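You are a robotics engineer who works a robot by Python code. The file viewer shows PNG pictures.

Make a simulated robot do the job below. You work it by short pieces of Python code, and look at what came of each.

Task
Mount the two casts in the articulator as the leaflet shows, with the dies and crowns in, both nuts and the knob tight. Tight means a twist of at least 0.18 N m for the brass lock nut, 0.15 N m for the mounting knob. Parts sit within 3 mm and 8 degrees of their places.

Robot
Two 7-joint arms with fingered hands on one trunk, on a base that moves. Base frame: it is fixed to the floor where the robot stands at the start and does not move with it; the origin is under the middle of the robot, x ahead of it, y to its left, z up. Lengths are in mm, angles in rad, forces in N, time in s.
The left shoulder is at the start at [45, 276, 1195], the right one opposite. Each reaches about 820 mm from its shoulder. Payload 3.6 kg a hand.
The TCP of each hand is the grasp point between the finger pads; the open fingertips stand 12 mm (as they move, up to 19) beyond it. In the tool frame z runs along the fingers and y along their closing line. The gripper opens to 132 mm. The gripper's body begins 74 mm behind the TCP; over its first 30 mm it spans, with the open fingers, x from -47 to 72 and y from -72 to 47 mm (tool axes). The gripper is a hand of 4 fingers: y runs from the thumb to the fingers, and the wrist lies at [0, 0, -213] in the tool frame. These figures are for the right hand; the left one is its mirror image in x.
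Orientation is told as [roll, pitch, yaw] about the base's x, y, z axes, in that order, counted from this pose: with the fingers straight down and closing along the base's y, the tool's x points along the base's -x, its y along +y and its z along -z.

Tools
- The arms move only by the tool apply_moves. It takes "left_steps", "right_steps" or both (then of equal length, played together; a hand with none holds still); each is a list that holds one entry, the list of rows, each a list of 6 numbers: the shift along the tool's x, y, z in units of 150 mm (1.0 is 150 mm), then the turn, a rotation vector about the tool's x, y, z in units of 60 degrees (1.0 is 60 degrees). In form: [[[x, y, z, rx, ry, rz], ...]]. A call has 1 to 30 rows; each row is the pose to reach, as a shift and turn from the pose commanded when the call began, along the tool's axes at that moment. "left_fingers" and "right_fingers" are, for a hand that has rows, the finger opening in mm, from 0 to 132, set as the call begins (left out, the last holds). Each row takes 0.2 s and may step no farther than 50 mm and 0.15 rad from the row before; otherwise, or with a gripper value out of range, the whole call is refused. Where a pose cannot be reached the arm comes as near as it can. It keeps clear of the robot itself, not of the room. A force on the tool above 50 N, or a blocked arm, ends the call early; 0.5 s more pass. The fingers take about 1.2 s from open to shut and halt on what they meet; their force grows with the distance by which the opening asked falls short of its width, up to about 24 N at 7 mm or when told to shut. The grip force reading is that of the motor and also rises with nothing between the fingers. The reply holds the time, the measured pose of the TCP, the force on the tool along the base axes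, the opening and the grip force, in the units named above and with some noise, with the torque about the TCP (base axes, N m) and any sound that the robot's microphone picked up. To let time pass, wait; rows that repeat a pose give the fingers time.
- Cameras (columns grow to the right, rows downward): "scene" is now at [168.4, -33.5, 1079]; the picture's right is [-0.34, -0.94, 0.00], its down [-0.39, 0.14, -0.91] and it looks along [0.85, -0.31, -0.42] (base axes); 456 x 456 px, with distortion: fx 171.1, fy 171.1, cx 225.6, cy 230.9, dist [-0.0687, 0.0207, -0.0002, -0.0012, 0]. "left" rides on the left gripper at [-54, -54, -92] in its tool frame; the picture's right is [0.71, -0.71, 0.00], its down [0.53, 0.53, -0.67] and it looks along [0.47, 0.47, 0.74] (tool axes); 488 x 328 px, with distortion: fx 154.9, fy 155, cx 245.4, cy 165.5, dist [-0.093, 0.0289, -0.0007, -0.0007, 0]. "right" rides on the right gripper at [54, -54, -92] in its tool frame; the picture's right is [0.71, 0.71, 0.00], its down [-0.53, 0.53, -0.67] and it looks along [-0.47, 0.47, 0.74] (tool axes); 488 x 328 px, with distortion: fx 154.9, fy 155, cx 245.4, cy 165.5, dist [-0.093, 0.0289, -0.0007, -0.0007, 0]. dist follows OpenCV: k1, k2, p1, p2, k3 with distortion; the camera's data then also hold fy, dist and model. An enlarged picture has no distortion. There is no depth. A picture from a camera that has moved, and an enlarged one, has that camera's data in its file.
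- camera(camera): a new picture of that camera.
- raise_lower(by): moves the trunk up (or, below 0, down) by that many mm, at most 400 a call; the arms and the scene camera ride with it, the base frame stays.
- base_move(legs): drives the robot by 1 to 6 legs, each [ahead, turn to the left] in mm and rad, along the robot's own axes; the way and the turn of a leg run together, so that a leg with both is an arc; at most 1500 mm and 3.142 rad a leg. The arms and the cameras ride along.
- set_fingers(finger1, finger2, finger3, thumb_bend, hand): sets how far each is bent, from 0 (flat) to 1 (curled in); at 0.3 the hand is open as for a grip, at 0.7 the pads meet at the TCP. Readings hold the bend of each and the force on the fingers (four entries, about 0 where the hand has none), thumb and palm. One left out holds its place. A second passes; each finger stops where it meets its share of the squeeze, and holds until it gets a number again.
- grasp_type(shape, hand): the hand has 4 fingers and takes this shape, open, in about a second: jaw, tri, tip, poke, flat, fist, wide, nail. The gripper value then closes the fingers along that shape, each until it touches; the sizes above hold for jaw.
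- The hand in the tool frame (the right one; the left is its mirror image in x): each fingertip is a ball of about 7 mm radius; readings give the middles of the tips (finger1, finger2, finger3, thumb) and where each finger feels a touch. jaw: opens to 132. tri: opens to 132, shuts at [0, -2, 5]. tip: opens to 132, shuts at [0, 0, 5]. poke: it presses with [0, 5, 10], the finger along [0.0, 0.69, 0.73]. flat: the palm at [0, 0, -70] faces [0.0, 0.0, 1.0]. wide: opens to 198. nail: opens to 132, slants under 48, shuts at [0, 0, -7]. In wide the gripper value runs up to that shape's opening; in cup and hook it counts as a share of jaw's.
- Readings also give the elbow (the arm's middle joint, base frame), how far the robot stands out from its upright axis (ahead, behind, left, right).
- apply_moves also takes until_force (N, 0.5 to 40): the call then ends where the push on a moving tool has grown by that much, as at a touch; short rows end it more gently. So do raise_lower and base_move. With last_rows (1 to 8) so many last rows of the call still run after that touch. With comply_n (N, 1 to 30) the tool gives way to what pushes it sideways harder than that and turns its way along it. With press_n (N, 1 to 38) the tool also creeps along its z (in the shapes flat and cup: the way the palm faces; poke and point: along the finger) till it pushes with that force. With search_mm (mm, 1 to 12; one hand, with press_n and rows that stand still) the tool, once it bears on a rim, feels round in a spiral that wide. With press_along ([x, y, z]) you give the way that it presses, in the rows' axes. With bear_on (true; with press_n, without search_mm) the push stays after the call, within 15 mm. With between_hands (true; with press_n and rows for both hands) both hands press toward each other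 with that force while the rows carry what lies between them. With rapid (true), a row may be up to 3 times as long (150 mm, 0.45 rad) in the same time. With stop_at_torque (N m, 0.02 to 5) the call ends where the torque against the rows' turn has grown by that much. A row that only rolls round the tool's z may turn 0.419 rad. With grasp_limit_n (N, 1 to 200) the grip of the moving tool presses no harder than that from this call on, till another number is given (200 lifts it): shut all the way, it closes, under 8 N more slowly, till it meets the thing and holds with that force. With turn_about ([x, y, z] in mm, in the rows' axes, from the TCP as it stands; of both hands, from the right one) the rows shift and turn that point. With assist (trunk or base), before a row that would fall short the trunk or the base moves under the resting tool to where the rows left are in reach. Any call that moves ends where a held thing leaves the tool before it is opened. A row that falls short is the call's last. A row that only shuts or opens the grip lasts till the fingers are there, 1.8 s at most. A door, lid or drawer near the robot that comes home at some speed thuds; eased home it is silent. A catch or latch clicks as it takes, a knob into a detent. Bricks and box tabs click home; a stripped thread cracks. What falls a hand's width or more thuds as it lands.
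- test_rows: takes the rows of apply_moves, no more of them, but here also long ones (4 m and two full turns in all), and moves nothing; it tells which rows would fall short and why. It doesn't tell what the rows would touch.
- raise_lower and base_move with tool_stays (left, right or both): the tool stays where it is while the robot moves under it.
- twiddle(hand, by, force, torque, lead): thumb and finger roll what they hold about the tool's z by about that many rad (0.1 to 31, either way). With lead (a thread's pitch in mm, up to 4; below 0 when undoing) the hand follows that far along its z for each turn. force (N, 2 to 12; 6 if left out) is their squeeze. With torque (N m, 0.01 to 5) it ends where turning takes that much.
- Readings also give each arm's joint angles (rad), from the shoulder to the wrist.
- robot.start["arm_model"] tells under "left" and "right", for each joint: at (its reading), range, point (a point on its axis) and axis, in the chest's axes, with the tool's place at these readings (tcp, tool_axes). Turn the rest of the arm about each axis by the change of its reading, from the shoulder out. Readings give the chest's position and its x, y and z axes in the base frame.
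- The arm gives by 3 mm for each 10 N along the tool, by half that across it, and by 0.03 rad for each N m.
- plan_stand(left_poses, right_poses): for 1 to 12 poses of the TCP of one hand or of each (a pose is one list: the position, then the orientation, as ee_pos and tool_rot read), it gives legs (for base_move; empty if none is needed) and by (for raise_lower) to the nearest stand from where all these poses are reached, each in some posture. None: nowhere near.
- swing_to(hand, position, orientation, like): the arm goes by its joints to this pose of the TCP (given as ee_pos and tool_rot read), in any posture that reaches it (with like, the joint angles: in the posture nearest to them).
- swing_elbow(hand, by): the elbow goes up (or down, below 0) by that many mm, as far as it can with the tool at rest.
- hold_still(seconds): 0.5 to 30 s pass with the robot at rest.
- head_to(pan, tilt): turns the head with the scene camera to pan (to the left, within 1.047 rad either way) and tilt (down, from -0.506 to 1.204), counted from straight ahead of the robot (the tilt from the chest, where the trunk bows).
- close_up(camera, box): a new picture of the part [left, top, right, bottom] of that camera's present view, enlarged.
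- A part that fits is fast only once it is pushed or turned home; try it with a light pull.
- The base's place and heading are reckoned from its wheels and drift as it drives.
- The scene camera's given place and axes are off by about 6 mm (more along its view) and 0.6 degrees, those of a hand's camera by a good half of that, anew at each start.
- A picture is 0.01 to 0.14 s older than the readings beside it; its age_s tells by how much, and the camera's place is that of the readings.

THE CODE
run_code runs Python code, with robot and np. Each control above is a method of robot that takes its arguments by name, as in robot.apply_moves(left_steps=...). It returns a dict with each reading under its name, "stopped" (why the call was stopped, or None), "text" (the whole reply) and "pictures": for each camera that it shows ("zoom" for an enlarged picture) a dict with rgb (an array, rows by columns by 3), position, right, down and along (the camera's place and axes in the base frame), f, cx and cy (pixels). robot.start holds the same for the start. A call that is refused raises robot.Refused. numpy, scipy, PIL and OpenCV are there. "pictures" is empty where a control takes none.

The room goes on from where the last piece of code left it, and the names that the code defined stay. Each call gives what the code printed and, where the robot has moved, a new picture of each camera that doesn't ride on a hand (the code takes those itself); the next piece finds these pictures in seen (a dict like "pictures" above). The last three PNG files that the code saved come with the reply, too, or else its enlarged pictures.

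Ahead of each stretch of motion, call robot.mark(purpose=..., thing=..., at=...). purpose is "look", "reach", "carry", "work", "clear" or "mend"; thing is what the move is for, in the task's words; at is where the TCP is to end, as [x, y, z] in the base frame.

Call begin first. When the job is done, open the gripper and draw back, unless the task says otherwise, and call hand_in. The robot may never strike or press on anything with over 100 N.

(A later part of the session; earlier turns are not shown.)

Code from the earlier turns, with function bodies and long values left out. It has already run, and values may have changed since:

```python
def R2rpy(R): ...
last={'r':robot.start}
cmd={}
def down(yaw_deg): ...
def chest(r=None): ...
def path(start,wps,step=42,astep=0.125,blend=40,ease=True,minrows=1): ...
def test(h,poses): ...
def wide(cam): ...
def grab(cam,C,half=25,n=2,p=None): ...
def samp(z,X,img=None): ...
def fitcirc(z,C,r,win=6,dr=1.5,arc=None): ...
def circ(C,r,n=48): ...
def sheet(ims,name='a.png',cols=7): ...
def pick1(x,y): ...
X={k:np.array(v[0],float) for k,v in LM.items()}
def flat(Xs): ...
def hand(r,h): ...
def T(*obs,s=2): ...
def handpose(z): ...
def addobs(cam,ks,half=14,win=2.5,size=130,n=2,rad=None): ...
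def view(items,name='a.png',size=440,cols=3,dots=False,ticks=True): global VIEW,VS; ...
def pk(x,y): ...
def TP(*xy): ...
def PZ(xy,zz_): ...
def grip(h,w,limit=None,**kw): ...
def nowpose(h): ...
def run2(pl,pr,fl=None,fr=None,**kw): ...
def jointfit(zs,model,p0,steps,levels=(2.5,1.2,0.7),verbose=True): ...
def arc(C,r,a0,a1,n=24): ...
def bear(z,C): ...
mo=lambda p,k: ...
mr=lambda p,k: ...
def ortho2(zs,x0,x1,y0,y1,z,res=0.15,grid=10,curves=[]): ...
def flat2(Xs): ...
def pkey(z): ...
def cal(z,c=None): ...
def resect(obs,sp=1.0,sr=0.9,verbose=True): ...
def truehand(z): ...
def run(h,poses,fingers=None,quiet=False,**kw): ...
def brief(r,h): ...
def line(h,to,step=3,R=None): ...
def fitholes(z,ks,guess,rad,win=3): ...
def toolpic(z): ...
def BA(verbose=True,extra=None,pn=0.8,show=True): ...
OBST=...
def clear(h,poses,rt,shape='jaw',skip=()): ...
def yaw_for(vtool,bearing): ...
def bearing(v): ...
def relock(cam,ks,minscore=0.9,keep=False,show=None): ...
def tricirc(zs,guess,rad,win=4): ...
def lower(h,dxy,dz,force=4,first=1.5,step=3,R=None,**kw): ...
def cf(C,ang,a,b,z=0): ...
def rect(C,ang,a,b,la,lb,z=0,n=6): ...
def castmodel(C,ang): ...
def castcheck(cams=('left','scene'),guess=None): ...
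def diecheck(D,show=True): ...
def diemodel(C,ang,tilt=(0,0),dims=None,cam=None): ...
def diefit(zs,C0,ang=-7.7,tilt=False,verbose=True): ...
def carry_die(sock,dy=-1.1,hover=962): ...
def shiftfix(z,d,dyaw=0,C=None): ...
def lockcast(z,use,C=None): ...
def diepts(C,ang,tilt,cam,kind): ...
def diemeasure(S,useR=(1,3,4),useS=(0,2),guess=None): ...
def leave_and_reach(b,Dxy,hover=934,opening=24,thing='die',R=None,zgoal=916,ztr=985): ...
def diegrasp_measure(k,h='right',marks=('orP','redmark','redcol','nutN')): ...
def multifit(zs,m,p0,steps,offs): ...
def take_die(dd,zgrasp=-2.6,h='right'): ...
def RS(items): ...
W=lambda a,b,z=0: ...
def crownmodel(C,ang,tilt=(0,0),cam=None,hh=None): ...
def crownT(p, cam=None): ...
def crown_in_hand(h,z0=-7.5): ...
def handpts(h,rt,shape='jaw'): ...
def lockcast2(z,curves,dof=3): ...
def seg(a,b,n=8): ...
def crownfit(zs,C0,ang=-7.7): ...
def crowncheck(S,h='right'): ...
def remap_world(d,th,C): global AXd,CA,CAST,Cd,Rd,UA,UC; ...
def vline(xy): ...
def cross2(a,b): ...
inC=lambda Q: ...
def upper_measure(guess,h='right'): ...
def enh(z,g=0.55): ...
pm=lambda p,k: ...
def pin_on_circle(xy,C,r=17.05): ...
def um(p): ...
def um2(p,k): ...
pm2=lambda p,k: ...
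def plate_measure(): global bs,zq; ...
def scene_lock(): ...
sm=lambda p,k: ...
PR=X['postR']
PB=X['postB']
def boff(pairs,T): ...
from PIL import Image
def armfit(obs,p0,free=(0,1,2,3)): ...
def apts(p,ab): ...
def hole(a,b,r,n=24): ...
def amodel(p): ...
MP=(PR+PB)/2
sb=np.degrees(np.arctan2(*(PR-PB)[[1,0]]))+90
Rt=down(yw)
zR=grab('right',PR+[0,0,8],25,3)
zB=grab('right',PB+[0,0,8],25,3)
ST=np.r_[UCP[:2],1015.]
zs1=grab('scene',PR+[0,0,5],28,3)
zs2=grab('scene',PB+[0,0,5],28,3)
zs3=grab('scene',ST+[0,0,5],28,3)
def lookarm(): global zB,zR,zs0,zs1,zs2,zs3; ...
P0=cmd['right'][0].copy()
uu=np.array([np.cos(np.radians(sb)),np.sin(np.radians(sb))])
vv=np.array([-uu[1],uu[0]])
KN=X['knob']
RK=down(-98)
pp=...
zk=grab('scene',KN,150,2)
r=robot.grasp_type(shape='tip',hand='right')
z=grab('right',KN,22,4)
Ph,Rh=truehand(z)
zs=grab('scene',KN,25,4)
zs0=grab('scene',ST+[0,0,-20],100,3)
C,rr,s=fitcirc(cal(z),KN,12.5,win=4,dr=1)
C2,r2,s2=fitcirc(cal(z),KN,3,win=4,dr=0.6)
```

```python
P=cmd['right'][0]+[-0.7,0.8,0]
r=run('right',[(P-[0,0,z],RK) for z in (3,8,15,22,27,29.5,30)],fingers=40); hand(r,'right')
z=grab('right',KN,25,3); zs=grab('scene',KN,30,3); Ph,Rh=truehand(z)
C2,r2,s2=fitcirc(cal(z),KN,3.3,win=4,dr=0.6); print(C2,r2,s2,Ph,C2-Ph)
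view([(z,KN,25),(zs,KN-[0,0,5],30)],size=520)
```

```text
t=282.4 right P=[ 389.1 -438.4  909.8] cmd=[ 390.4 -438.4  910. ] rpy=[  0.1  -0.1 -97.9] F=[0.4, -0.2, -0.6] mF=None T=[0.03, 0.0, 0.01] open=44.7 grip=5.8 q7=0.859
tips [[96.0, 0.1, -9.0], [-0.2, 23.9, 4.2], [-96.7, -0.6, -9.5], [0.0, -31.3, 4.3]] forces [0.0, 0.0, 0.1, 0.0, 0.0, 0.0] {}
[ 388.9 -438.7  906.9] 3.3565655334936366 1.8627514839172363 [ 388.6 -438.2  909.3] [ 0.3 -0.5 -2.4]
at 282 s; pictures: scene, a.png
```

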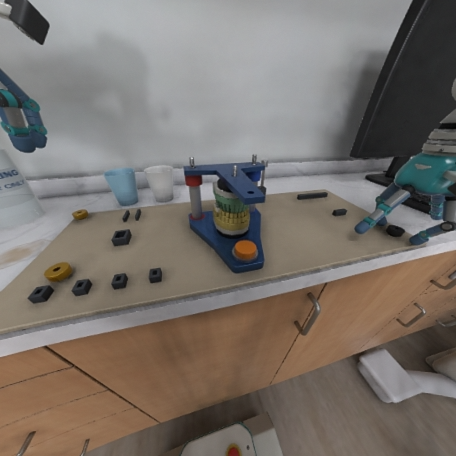

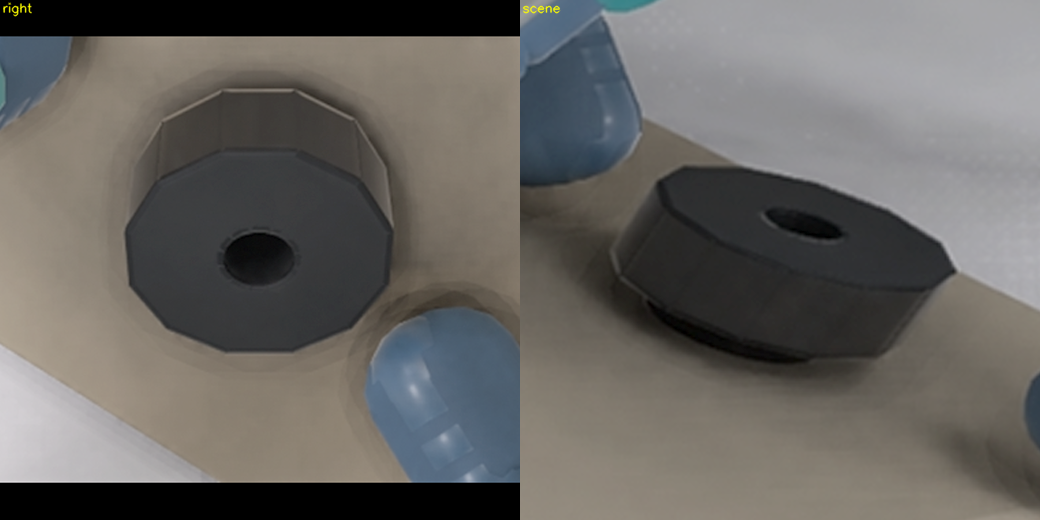

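```python
r=grip('right',30)
r=grip('right',0,8)
```

```text
t=283.5 right P=[ 389.2 -438.3  910. ] cmd=[ 390.4 -438.4  910. ] rpy=[  0.1  -0.1 -97.9] F=[-0.2, -0.5, -0.3] mF=[0.08, 0.12, -0.13] T=[0.0, 0.02, 0.0] open=30.5 grip=0.0 q7=0.859
tips [[92.4, 0.2, -6.2], [-0.6, 21.8, 4.1], [-93.8, 0.1, -7.5], [0.5, -22.1, 4.5]] forces [0.1, 0.0, 0.0, 0.0, 0.0, 0.0] {}
t=284.4 right P=[ 389.2 -438.4  910. ] cmd=[ 390.4 -438.4  910. ] rpy=[  0.1  -0.1 -97.9] F=[0.0, 0.9, -0.1] mF=[-0.28, 0.09, 0.31] T=[0.0, 0.02, 0.03] open=22.1 grip=8.0 q7=0.859
tips [[91.0, 0.0, -5.5], [-0.4, 18.7, 5.6], [-92.1, 0.2, -5.3], [-0.1, -17.5, 5.3]] forces [0.0, 5.3, 0.0, 0.0, 5.2, 0.1] {'right_touch': [None, [-0.9, 12.6, 5.4], None, [0.6, -13.3, 5.4]]}
at 284 s; pictures: scene
```

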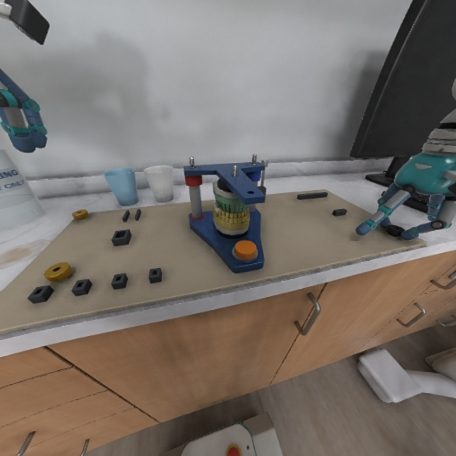

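```python
robot.mark(purpose='carry',thing='black mounting knob onto the stud',at=[ST[0],ST[1],1030])
P=cmd['right'][0].copy(); tgt=np.array([ST[0]+2.0,ST[1]-1.0,1036.5])
pp=[(P+[0,0,3],RK),(P+[0,0,12],RK)]+path((P+[0,0,12],RK),[(np.array([P[0]+4,P[1]+10,990.]),RK),(np.array([440,-310,1050.]),RK),(np.array([tgt[0],tgt[1],1050.]),RK),(tgt,RK)],blend=30)
print(len(pp),clear('right',pp,18,'tip'),test('right',pp))
r=run('right',pp); hand(r,'right')
zs=grab('scene',ST+[0,0,5],30,3); zr=grab('right',ST+[0,0,5],30,3)
view([(zs,ST+[0,0,5],25),(zr,ST+[0,0,5],25)],size=600)
```

```text
13 {'stud': 13.3, 'arm3': 21.4, 'arm4': 21.4, 'arm5': 23.0} every row is in reach
t=287.4 right P=[ 501.8 -151.1 1037.6] cmd=[ 502.8 -153.3 1036.5] rpy=[  0.   -0.1 -97.9] F=[-0.1, -0.5, 0.8] mF=None T=[-0.03, 0.01, -0.01] open=21.9 grip=8.0 q7=1.45
tips [[85.4, -0.2, -0.3], [0.6, 17.7, 4.9], [-75.9, 0.3, 4.0], [-0.2, -15.8, 4.6]] forces [0.0, 6.1, 0.0, 0.1, 6.2, 0.0] {'right_touch': [None, [-1.2, 13.1, 4.6], None, [0.9, -11.9, 5.4]]}
at 287 s; pictures: scene, a.png
```

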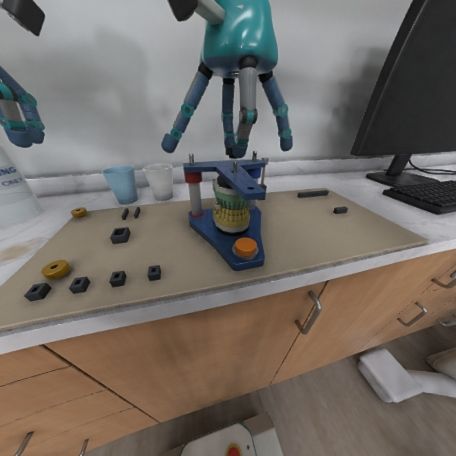

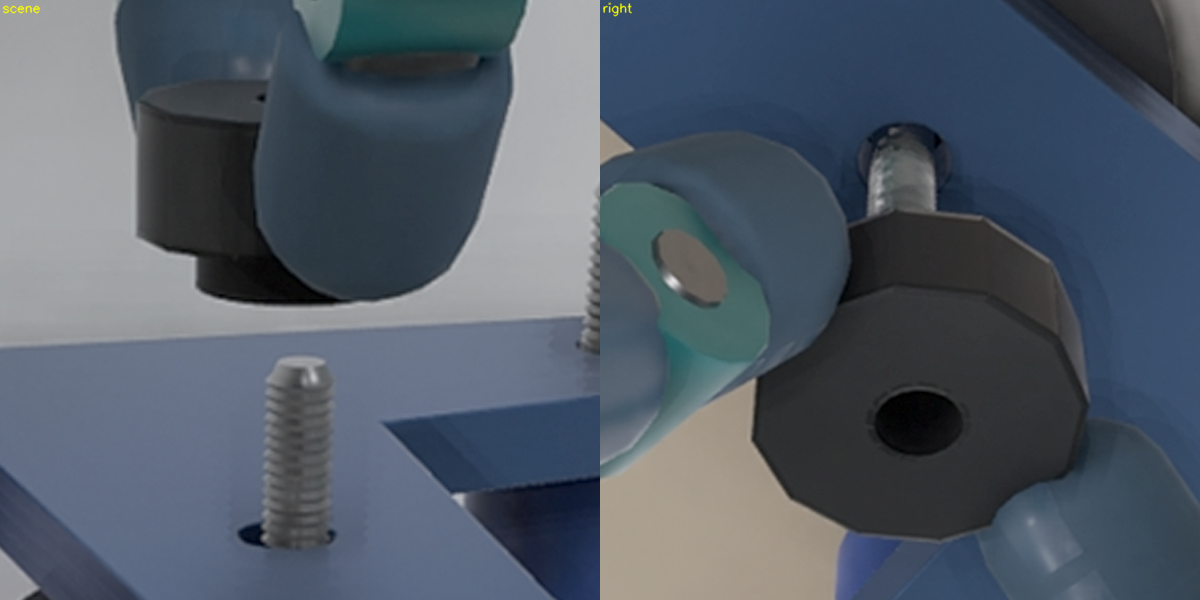

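```python
d=boff([((295,99),(301,362)),((918,422),(902,200))],ST); print(d)
print(PZ((918,422),1034),PZ((903,158),1002.4))
```

```text
scene bearing -24.7 left by 1.12
right bearing -53.9 left by 1.43
[1.3 0.6]
[ 502.8 -152.4 1034. ] [ 499.3 -150.  1002.4]
at 287 s; pictures: none, as the robot has not moved
```

```python
Ph,Rh=truehand(zr); print(Ph)
kz=Ph[2]-2.4; k_=PZ((918,422),kz); e1=PZ((752,425),kz); e2=PZ((1088,415),kz); print('knob',k_,'width',np.linalg.norm(e1-e2),'tool',Rh.T@(k_-Ph))
hz=kz-13.8-6.2-12.6
h_=PZ((904,160),hz); print('arm hole',h_,hz)
# stud offset in the hole from the scene view
print('stud vs hole',boff([((297,538),(287,537))],ST))
print('stud vs hole',boff([((902,160),(904,160))],ST))
```

```text
[ 502.  -151.4 1036.2]
knob [ 502.9 -152.5 1033.8] width 26.055230372818972 tool [-1.   1.   2.4]
arm hole [ 499.9 -150.7 1001.2] 1001.2235615969886
scene bearing -24.5 left by -0.87
stud vs hole [-0.4 -0.8]
right bearing -53.8 left by -0.19
stud vs hole [-0.2 -0.1]
at 287 s; pictures: none, as the robot has not moved
```

```python
r=lower('right',(-1.9,0.0),11,force=2.5,first=1.5,step=1.2)
zs=grab('scene',ST+[0,0,3],30,3); zr=grab('right',ST+[0,0,3],30,3)
view([(zs,ST+[0,0,3],22),(zr,ST+[0,0,3],22)],size=600)
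```

```text
t=289.5 right P=[ 499.7 -151.4 1025.8] cmd=[ 500.9 -153.3 1025.5] rpy=[  0.1  -0.1 -97.8] F=[0.1, 0.4, -1.1] mF=None T=[-0.01, 0.0, 0.03] open=21.9 grip=8.5 q7=1.457
went down 11.0
tips [[85.4, -0.2, -0.3], [0.6, 17.7, 4.9], [-75.9, 0.3, 4.0], [-0.2, -15.8, 4.6]] forces [0.0, 6.3, 0.0, 0.1, 6.3, 0.1] {'right_touch': [None, [-1.3, 14.0, 4.7], None, [1.4, -11.7, 5.4]]}
at 290 s; pictures: scene, a.png
```

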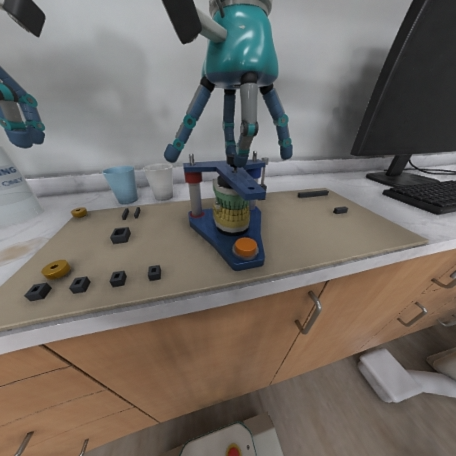

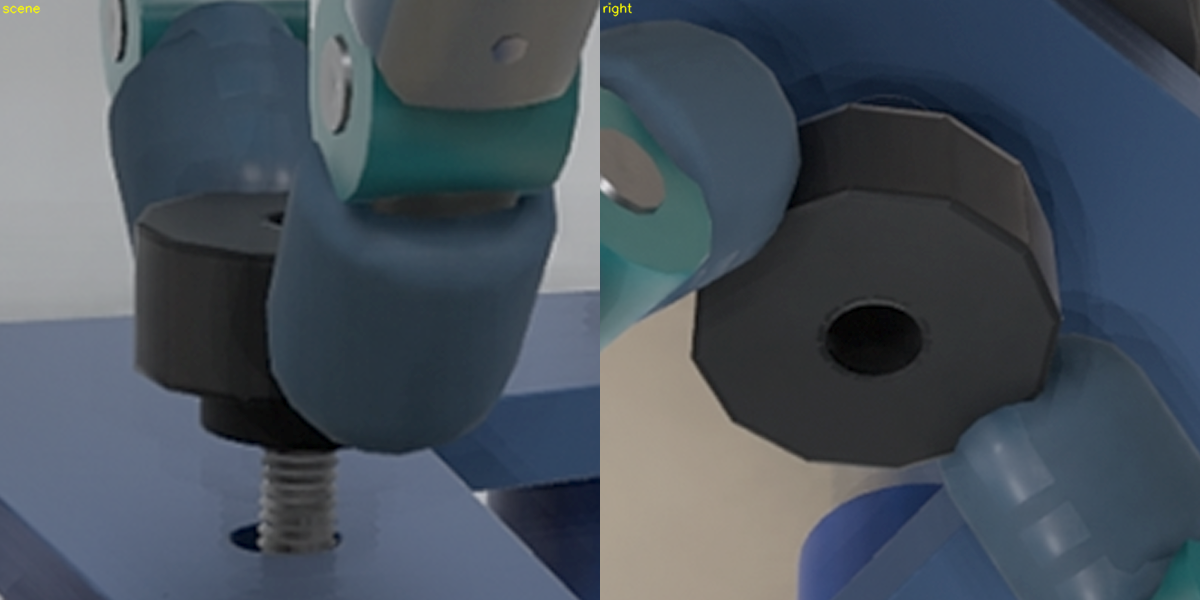

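```python
r=lower('right',(0.1,0.0),7,force=2.5,first=1,step=1.0)
zs=grab('scene',ST+[0,0,-2],30,3); zr=grab('right',ST+[0,0,0],30,3)
view([(zs,ST+[0,0,-2],22),(zr,ST+[0,0,0],22)],size=600)
```

```text
t=291.5 right P=[ 500.4 -151.9 1020.3] cmd=[ 501.  -153.3 1020.3] rpy=[  0.1  -0.1 -97.9] F=[0.7, -0.4, 1.2] mF=None T=[0.01, -0.02, 0.01] open=22.0 grip=7.7 q7=1.457
   stopped in row 7 (right hand): the force on the tool changed by as much as was asked; the commanded pose now lies on the row's line, as far along as the tool got
went down 5.2
tips [[85.4, -0.2, -0.3], [0.6, 17.7, 4.9], [-75.9, 0.3, 4.0], [-0.2, -15.8, 4.6]] forces [0.1, 7.3, 0.0, 0.0, 7.1, 0.0] {'right_touch': [None, [-0.8, 13.2, 5.0], None, [1.3, -11.9, 5.0]]}
at 291 s; pictures: scene, a.png
```

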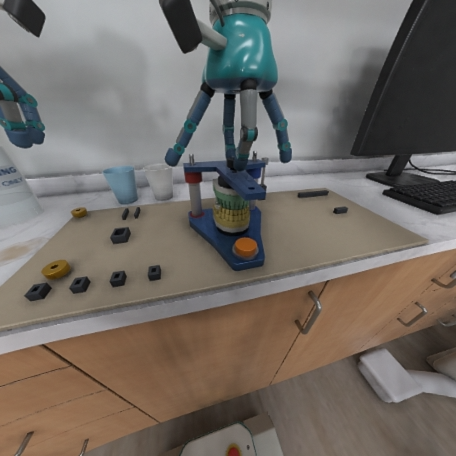

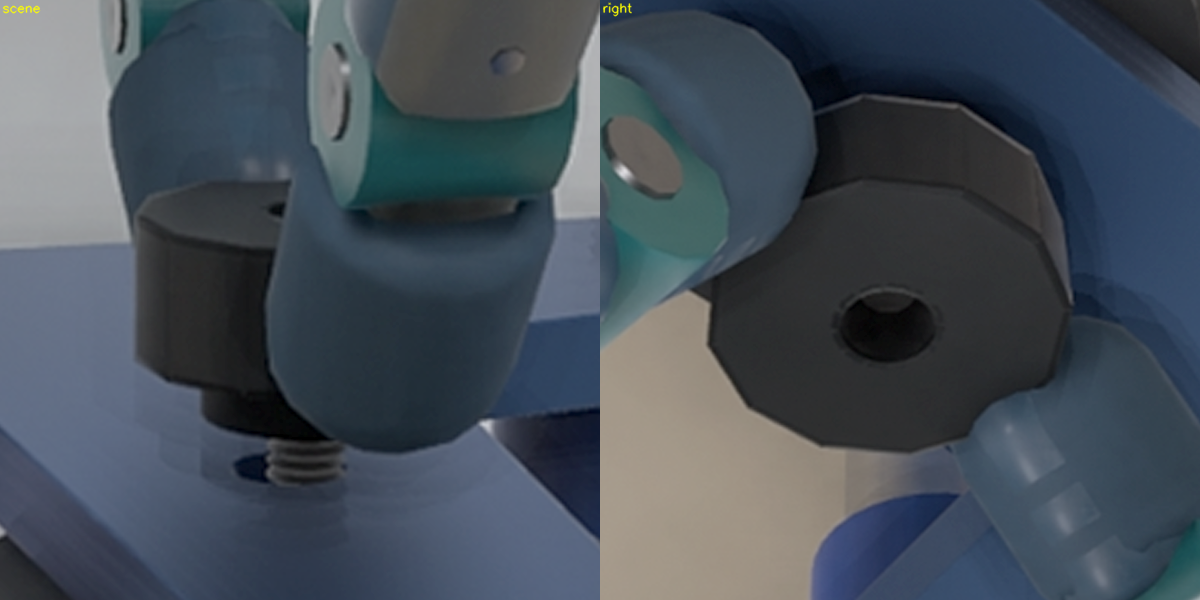

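```python
robot.mark(purpose='work',thing='black mounting knob',at=[501,-153,1016.5])
r=robot.twiddle(hand='right',by=21,force=6,torque=0.2,lead=1.0); last['r']=r
brief(r,'right'); hand(r,'right')
zs=grab('scene',ST+[0,0,-4],30,3); zr=grab('right',ST+[0,0,-2],30,3)
view([(zs,ST+[0,0,-4],22),(zr,ST+[0,0,-2],22)],size=600)
```

```text
t=336.3 right P=[ 499.8 -150.6 1020.3] cmd=[ 501.  -153.3 1020.3] rpy=[ 0.2  0.1 36.3] F=[0.6, 0.2, 0.1] mF=[-0.04, -0.07, 0.54] T=[-0.02, 0.0, -0.02] open=29.6 grip=0.1 q7=-0.876
   fingers rolled: 3.526
   strokes: 7
   stopped: the twist at the wrist rose to the torque asked for
tips [[92.2, 0.0, -6.1], [0.5, 22.3, 5.3], [-95.8, 0.0, -10.2], [0.2, -22.2, 6.6]] forces [0.1, 0.0, 0.1, 0.0, 0.0, 0.1] {}
at 336 s; pictures: scene, a.png
```

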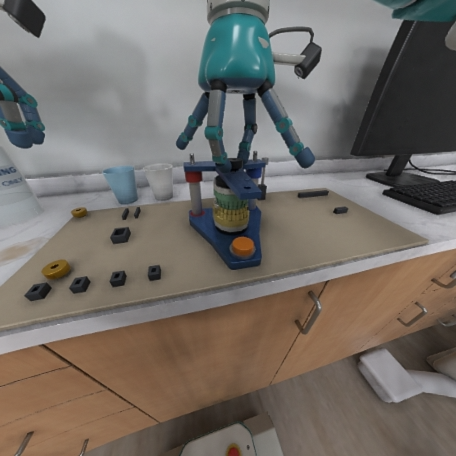

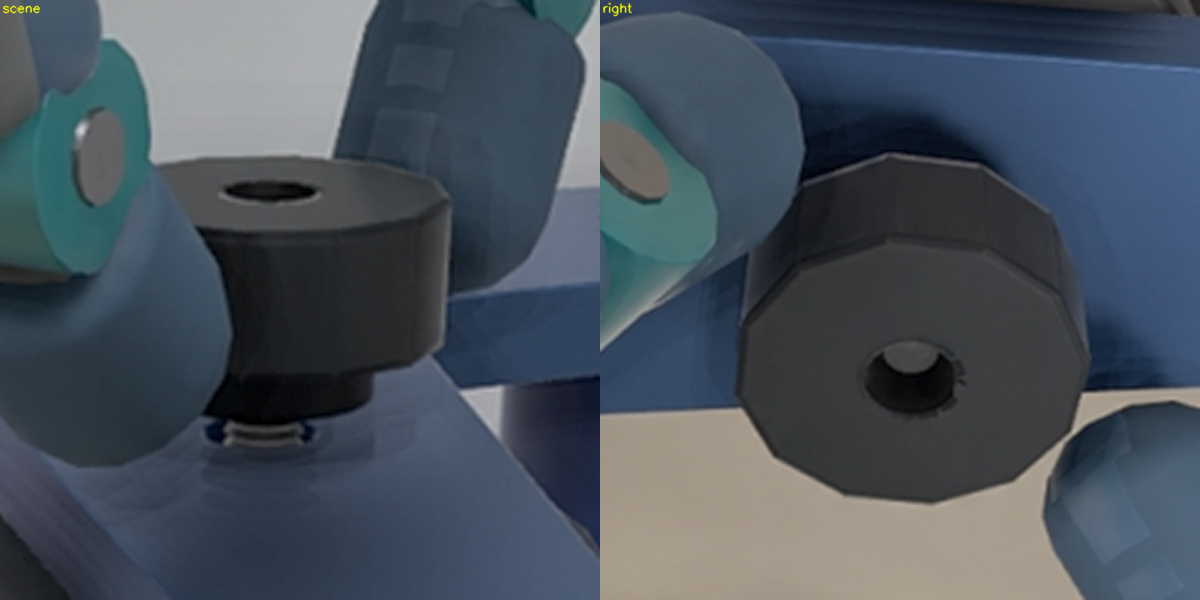

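```python
print(r['text'])
cmd['right']=nowpose('right'); print(cmd['right'][0],np.degrees(R2rpy(cmd['right'][1])))
zs0=grab('scene',ST+[0,0,-45],120,3); pw=wide('right')
mk=[circ(X['orP'],15,24),circ(PR,4,12),circ(PB,4,12),circ(X['redmark'],14.6,24),circ(X['bluemark'],14.6,24),circ(X['pintop'],7.5,12),circ(X['nutN'],13.7,12)]
view([(zs0,ST+[0,0,-45],115,mk)],size=900)
Image.fromarray(pw['rgb']).resize((976,656),Image.LANCZOS).save('b.png')
```

```text
time_s: 336.3
left_ee_pos: [591.2, 130.4, 1053.3]
left_tool_rot: [-0.002, -0.001, -0.59]
left_wrist_force: [-0.6, -0.2, -0.6]
left_mean force: [-0.06, 0.01, -0.21]
left_torque: [-0.01, -0.01, 0.03]
left_opening: 59.8
left_finger_force: 0.0
left_shape: jaw
left_bend: [0.52, 0.52, 0.52, 0.52]
left_finger forces: [0.0, 0.0, 0.1, 0.1, 0.0, 0.0]
left_fingertips: [[-37.0, 0.2, 5.0], [0.0, 35.5, 5.0], [36.5, -0.8, 5.0], [0.5, -36.8, 4.7]]
left_joint angles: [1.482, 0.955, -1.126, 1.772, -1.447, 1.686, -0.895]
left_elbow: [476.5, 395.0, 1230.3]
right_ee_pos: [499.8, -150.6, 1020.3]
right_tool_rot: [0.004, 0.002, 0.633]
right_wrist_force: [0.6, 0.2, 0.1]
right_mean force: [-0.04, -0.07, 0.54]
right_torque: [-0.02, 0.0, -0.02]
right_opening: 29.6
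right_finger_force: 0.1
right_shape: tip
right_bend: [0.08, 0.6, 0.04, 0.61]
right_finger forces: [0.1, 0.0, 0.1, 0.0, 0.0, 0.1]
right_fingertips: [[92.2, 0.0, -6.1], [0.5, 22.3, 5.3], [-95.8, 0.0, -10.2], [0.2, -22.2, 6.6]]
right_joint angles: [1.403, 0.667, -1.044, 1.864, 1.566, -1.759, -0.876]
right_elbow: [402.4, -420.8, 1179.8]
trunk travel left (down, up): [-456.0, 220.0]
robot x, y, heading: [112.4, -4.2, -0.132]
stands out: [519.0, 260.0, 507.0, 434.0]
chest position: [116.7, -2.6, 1177.8]
chest axes: [[0.9911, -0.1319, -0.0204], [0.1319, 0.9913, 0.0], [0.0202, -0.0027, 0.9998]]
head pan, tilt: [-0.25, 0.6]
fingers rolled: 3.526
strokes: 7
stopped: the twist at the wrist rose to the torque asked for
[ 498.6 -148.6 1018.6] [ 0.2  0.1 36.2]
at 336 s; pictures: a.png, b.png
```

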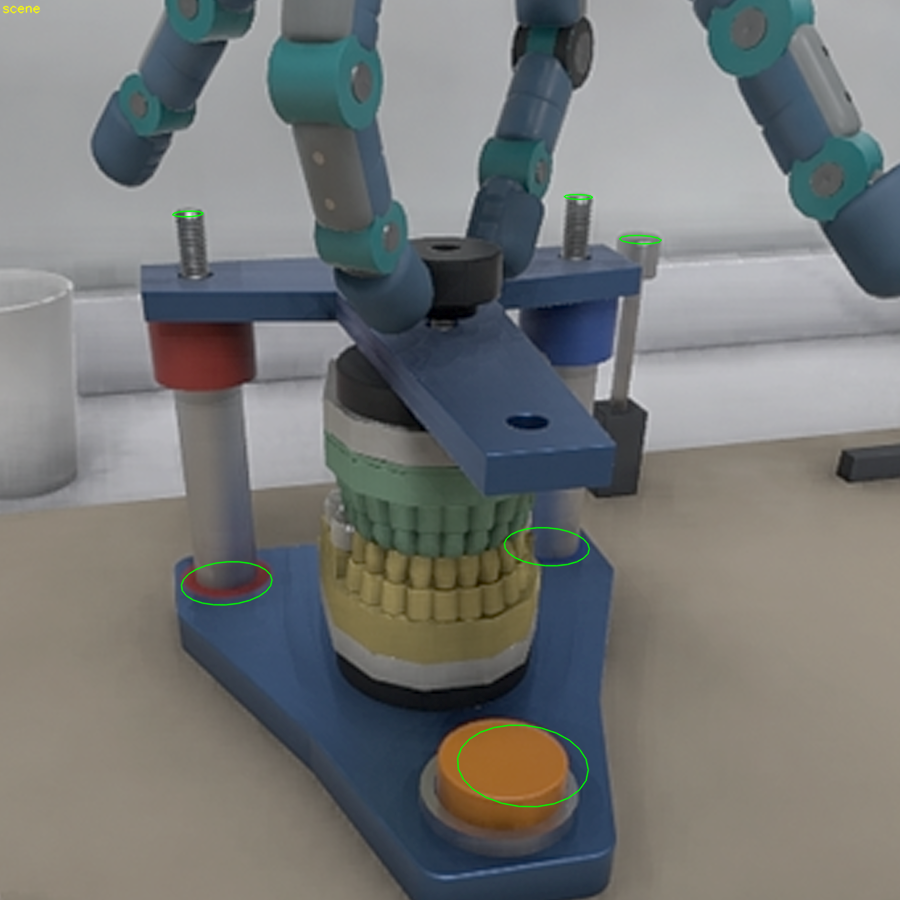

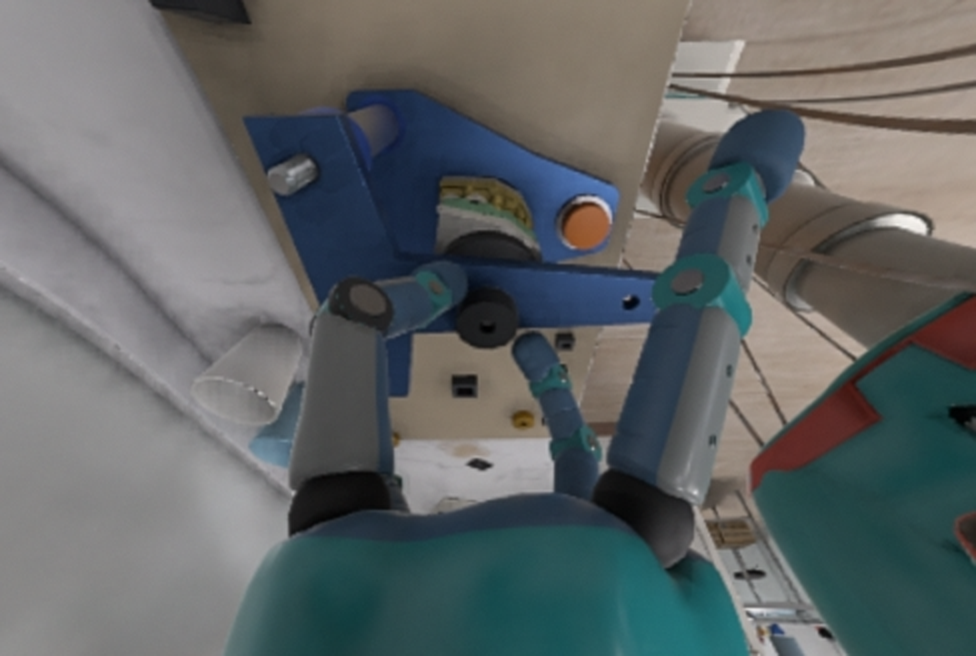

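```python
def knoboff(h,C,rad,show=True):
    "lateral offset (to the camera's left) of a round part from the tool axis, and the plane estimate"
    z=grab(h,C,20,4); Ph,Rh=truehand(z); zc=cal(z)
    Cf,rr,s=fitcirc(zc,C,rad,win=4,dr=0.8)
    b=(Ph-zc['position'])[:2]; ax=Ph+Rh[:,2]*((Cf-Ph)@Rh[:,2]); b/=np.linalg.norm(b); n=np.array([-b[1],b[0]]); d=(Cf-ax)[:2]
    print(h,'centre',Cf,'r',round(rr,2),'s',round(s,2),'hand',Ph,'d',d,'left',round(d@n,2),'far',round(d@b,2),'n',n)
    return z,Cf,rr,n,d@n,d@b
K0=np.array([499.5,-149.5,1017.5])
z1,Cf,rr,n1,l1,f1=knoboff('right',K0,3.3)
_=knoboff('right',K0,12.7)
its=[(z1,K0,20,[circ(Cf,rr,16)])]
for k,C,rad in (('orP',X['orP']+[1,5,0],15),):
    for cam in ('scene','right'):
        z=grab(cam,C,25,3); Cf_,r_,s_=fitcirc(cal(z),C,rad,win=5,dr=0.3); print(cam,k,Cf_,r_,s_); its.append((z,C,24,[circ(Cf_,r_,24)]))
view(its,size=450)
```

```text
right centre [ 500.6 -148.3 1017.5] r 3.39 s 1.56 hand [ 498.6 -148.6 1018.6] d [2.  0.3] left -1.99 far 0.58 n [-1.   0.1]
right centre [ 500.6 -148.1 1017.5] r 12.6 s 1.83 hand [ 498.6 -148.6 1018.6] d [2.  0.5] left -1.91 far 0.78 n [-1.   0.1]
scene orP [ 437.7 -139.2  920.1] 15.091311586942403 1.6716564893722534
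right orP [ 436.9 -137.8  920.1] 14.808881756577607 1.7421644926071167
at 336 s; pictures: a.png
```

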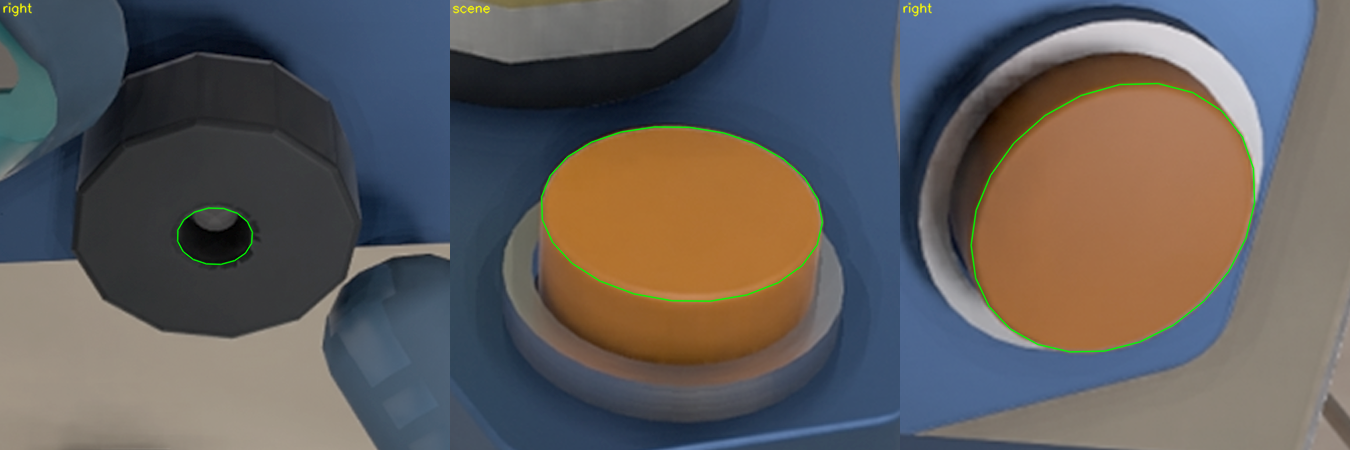

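```python
cmd['right']=(np.array([499.8,-150.6,1020.3]),down(36.3))
def roll(h,deg,step=23.5,ease=True):
    P,R=cmd[h]; n=int(np.ceil(abs(deg)/step))+(1 if ease else 0); w=np.ones(n)
    if ease and n>2: w[0]=0.5; w[-1]=0.5
    a=np.cumsum(w)/w.sum()*deg
    return a
def rollrows(a): return [[0,0,0,0,0,-float(x)/60] for x in a]   # a: yaw change in degrees (left turn positive)
YAW={'right':36.3}
def doroll(h,a,fingers=None,quiet=False,**kw):
    k={h+'_steps':[rollrows(a)]}
    if fingers is not None: k[h+'_fingers']=float(fingers)
    r=robot.apply_moves(**k,**kw); last['r']=r
    if r['stopped']:
        ym=np.degrees(r[h+'_tool_rot'][2]); y0=YAW[h]; q=r[h+'_joint angles'][6]
        cand=ym+360*np.round((y0+np.degrees(Q7[h]-q)*(1 if h=='right' else 1)-ym)/360); YAW[h]=cand
    else: YAW[h]+=a[-1]
    Q7[h]=r[h+'_joint angles'][6]; cmd[h]=(cmd[h][0],down(YAW[h]))
    if not quiet: brief(r,h); print('   yaw',round(YAW[h],1))
    return r
Q7={'right':-0.876}
robot.mark(purpose='mend',thing='black mounting knob: take a four-finger grip that clears the posts',at=[501.8,-150.3,1019.5])
r=run('right',[(cmd['right'][0]+[0.8,0,5],cmd['right'][1]),(cmd['right'][0]+[2.0,0,11],cmd['right'][1])],quiet=True)
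r=doroll('right',roll('right',110))
r=robot.grasp_type(shape='jaw',hand='right'); hand(r,'right')
z2,Cf,rr,n2,l2,f2=knoboff('right',K0+[1,0,0],3.3); _=knoboff('right',K0+[1,0,0],12.7)
zs=grab('scene',ST+[0,0,5],60,3)
view([(z2,K0,20,[circ(Cf,rr,16)]),(zs,ST+[0,0,5],60)],size=600)
```

```text
t=338.9 right P=[ 501.8 -149.7 1030.5] cmd=[ 501.8 -150.6 1031.3] rpy=[  0.2  -0.5 146.3] F=[-0.9, -0.3, 0.4] mF=None T=[0.0, 0.0, 0.0] open=29.4 grip=0.1 q7=-2.806
   yaw 146.3
tips [[69.1, 0.1, 8.7], [0.4, 70.9, 6.4], [-74.3, 0.3, 5.2], [0.1, -71.4, 5.5]] forces [0.0, 0.0, 0.0, 0.0, 0.1, 0.0] {}
right centre [ 500.1 -148.7 1017.5] r 3.44 s 2.05 hand [ 501.  -149.3 1029.9] d [-0.8  0.6] left -0.76 far 0.63 n [ 0.2 -1. ]
right centre [ 500.3 -148.7 1017.5] r 12.88 s 1.99 hand [ 501.  -149.3 1029.9] d [-0.5  0.6] left -0.72 far 0.41 n [ 0.2 -1. ]
at 340 s; pictures: scene, a.png
```

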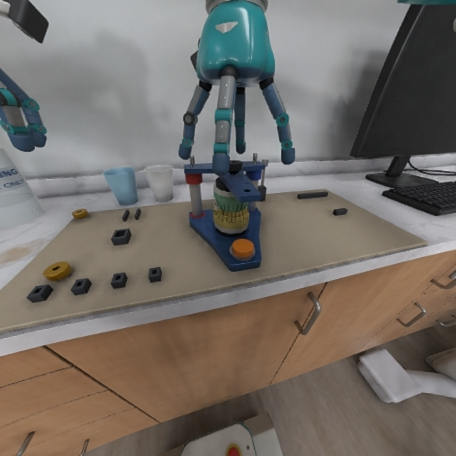

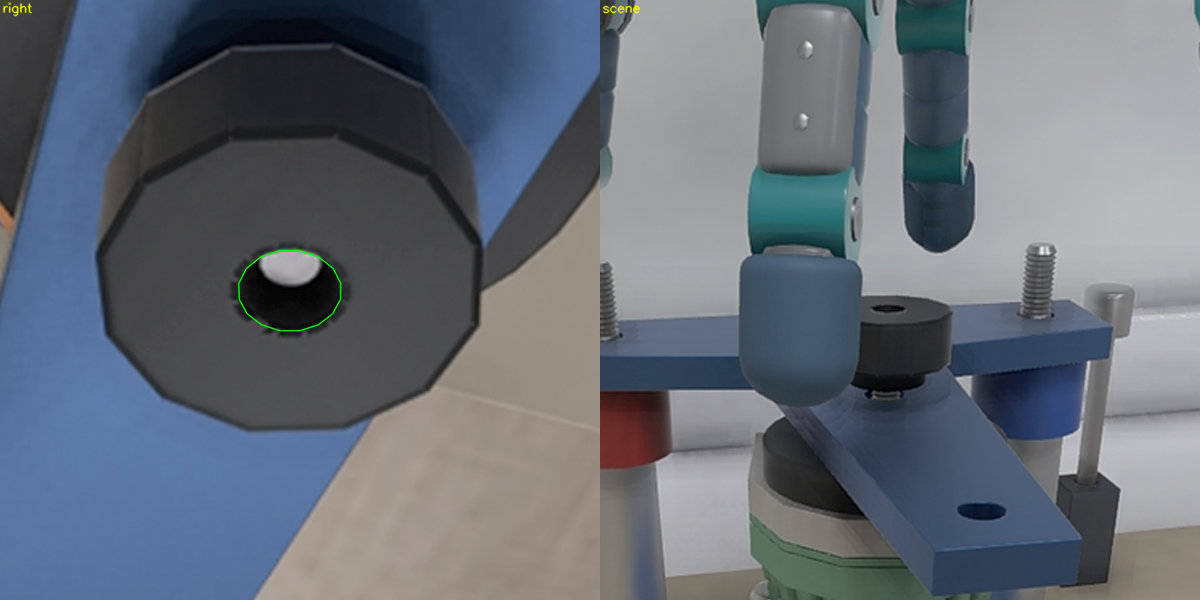

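```python
robot.mark(purpose='work',thing='black mounting knob',at=[501.6,-150,1017.5])
P,R=cmd['right']; P=P+[-0.2,0.7,0]
r=run('right',[(P-[0,0,z],R) for z in (0.5,1.5,3,5,8,10,11)],fingers=32); hand(r,'right')
r=grip('right',0,8)
Q7['right']=r['right_joint angles'][6]
def knobview():
    global zs,zr
    zs=grab('scene',K0+[1,0,-8],32,3); zr=grab('right',K0+[1,0,-3],30,3); zo=grab('scene',ST+[0,0,-45],120,2)
    view([(zs,K0+[1,0,-8],26),(zr,K0+[1,0,-3],24),(zo,ST+[0,0,-45],115,[circ([437.7,-139.2,920.1],15,24)])],size=520)
knobview()
```

```text
t=343.5 right P=[ 501.6 -150.  1021.2] cmd=[ 501.6 -149.9 1020.3] rpy=[  0.2  -0.5 146. ] F=[-0.3, 0.4, 1.1] mF=None T=[-0.02, 0.01, 0.0] open=32.9 grip=0.2 q7=-2.801
tips [[23.6, -0.2, 5.2], [-0.2, 23.6, 5.0], [-23.0, -0.8, 5.0], [0.2, -23.5, 4.7]] forces [0.0, 0.1, 0.0, 0.1, 0.0, 0.1] {}
t=344.9 right P=[ 501.7 -149.9 1021.2] cmd=[ 501.6 -149.9 1020.3] rpy=[  0.2  -0.5 146. ] F=[-0.3, -0.4, -0.9] mF=[-0.05, -0.15, 0.11] T=[0.02, -0.04, 0.03] open=22.4 grip=8.3 q7=-2.801
tips [[16.9, 0.1, 5.6], [0.1, 18.2, 4.8], [-16.5, -0.2, 4.8], [0.0, -16.3, 4.2]] forces [6.6, 6.5, 6.1, 0.1, 6.0, 0.0] {'right_touch': [[13.6, -0.9, 5.1], [1.2, 13.0, 5.1], [-12.9, 1.3, 5.4], [-0.8, -12.4, 4.5]]}
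at 345 s; pictures: scene, a.png
```

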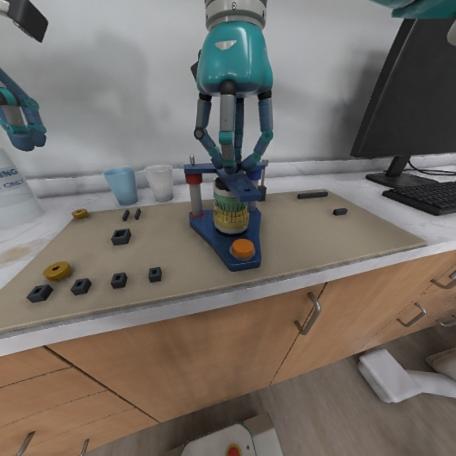

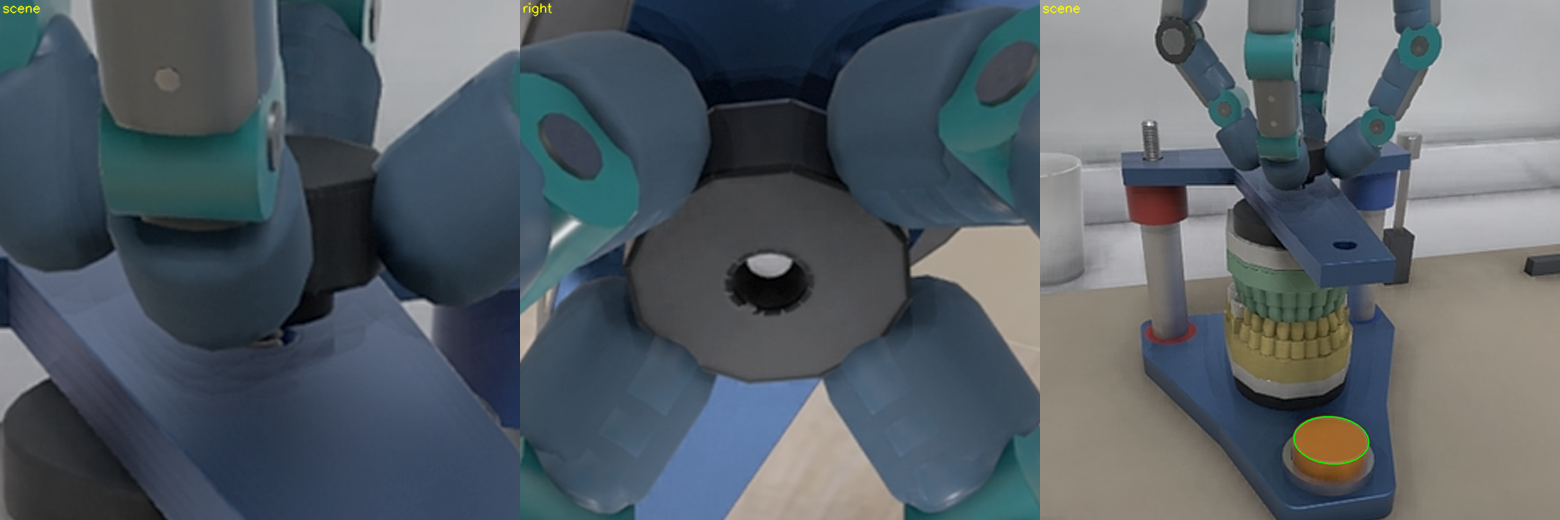

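```python
def stroke(h,deg,push=0.7,step=18,torque=0.12,**kw):
    a=roll(h,-abs(deg),step); P,R=cmd[h]
    rows=([[0,0,push/150,0,0,0]] if push else [])+[[0,0,push/150,0,0,-float(x)/60] for x in a]
    q0=Q7[h]; r=robot.apply_moves(**{h+'_steps':[rows]},stop_at_torque=torque,**kw); last['r']=r
    q=r[h+'_joint angles'][6]
    if r['stopped']:
        ym=np.degrees(r[h+'_tool_rot'][2]); YAW[h]=ym+360*np.round((YAW[h]+np.degrees(q0-q)-ym)/360)
    else: YAW[h]+=a[-1]
    Q7[h]=q; cmd[h]=(P-[0,0,push],down(YAW[h])); brief(r,h); hand(r,h); print('   yaw',round(YAW[h],1),'turned',round(np.degrees(q-q0),1))
    return r
r=stroke('right',322)
knobview()
```

```text
t=349.4 right P=[ 501.7 -148.8 1019.5] cmd=[ 501.6 -149.9 1019.6] rpy=[   0.1   -0.5 -175.8] F=[0.0, -0.9, 0.0] mF=None T=[-0.04, 0.0, 0.05] open=23.5 grip=8.1 q7=2.817
tips [[16.9, 0.1, 5.6], [0.1, 18.2, 4.8], [-16.5, -0.2, 4.8], [-0.3, -17.0, 3.7]] forces [6.7, 6.3, 6.1, 0.0, 5.8, 0.1] {'right_touch': [[12.8, -0.8, 5.2], [-0.2, 12.9, 5.2], [-13.0, 0.8, 4.9], [-0.7, -11.3, 4.4]]}
   yaw -175.7 turned 321.9
at 349 s; pictures: scene, a.png
```

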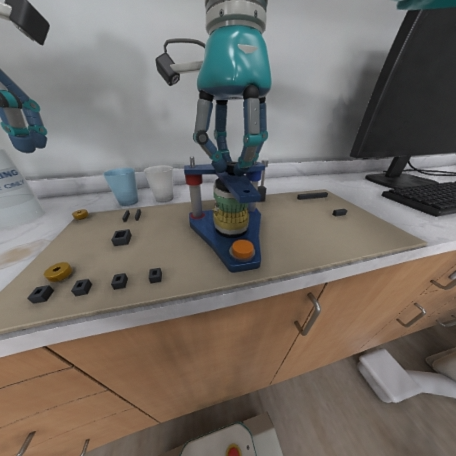

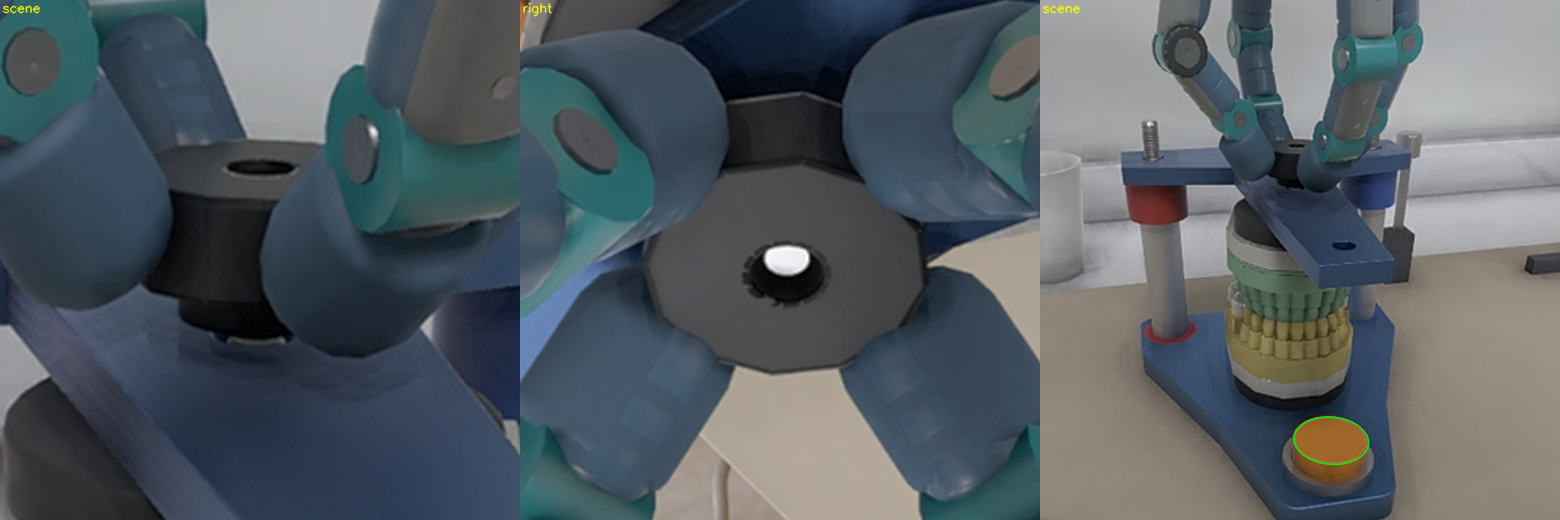

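```python
def rewind(h,q_to=-2.8,w=34,limit=8):
    r=run(h,[cmd[h]],fingers=w,quiet=True)
    deg=np.degrees(Q7[h]-q_to)
    r=doroll(h,roll(h,deg),quiet=True); print('rewound',round(deg),'open',r[h+'_opening'],'F',r[h+'_wrist_force'],r['stopped'])
    r=grip(h,0,limit); Q7[h]=r[h+'_joint angles'][6]; return r
r=rewind('right')
r=stroke('right',322)
knobview()
```

```text
rewound 322 open 32.4 F [-0.8, 0.1, 0.4] None
t=355.1 right P=[ 501.8 -149.6 1019.7] cmd=[ 501.6 -149.9 1019.6] rpy=[  0.3  -0.  146. ] F=[-0.3, 0.3, 0.3] mF=[0.67, 0.17, 0.28] T=[0.03, 0.03, -0.01] open=20.8 grip=8.6 q7=-2.796
tips [[16.7, -0.3, 5.0], [-0.1, 16.9, 4.8], [-16.7, 0.5, 5.2], [-0.5, -16.6, 4.8]] forces [7.2, 6.4, 6.2, 0.0, 6.9, 0.0] {'right_touch': [[10.7, -1.1, 4.9], [1.0, 12.9, 4.9], [-13.4, 1.2, 5.5], [-0.9, -13.3, 4.8]]}
t=359.5 right P=[ 500.9 -149.1 1019.4] cmd=[ 501.6 -149.9 1018.9] rpy=[  -0.1    0.1 -176.1] F=[-0.1, -0.8, -0.8] mF=None T=[0.04, -0.02, 0.0] open=20.8 grip=5.4 q7=2.822
tips [[16.7, -0.3, 5.0], [-0.1, 16.9, 4.8], [-16.7, 0.5, 5.2], [-0.5, -16.6, 4.8]] forces [4.8, 4.9, 4.6, 0.1, 4.9, 0.0] {'right_touch': [[11.2, -1.0, 5.1], [1.2, 13.2, 4.7], [-12.1, 1.3, 4.4], [-1.1, -13.1, 4.7]]}
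   yaw -175.9 turned 321.9
at 359 s; pictures: scene, a.png
```

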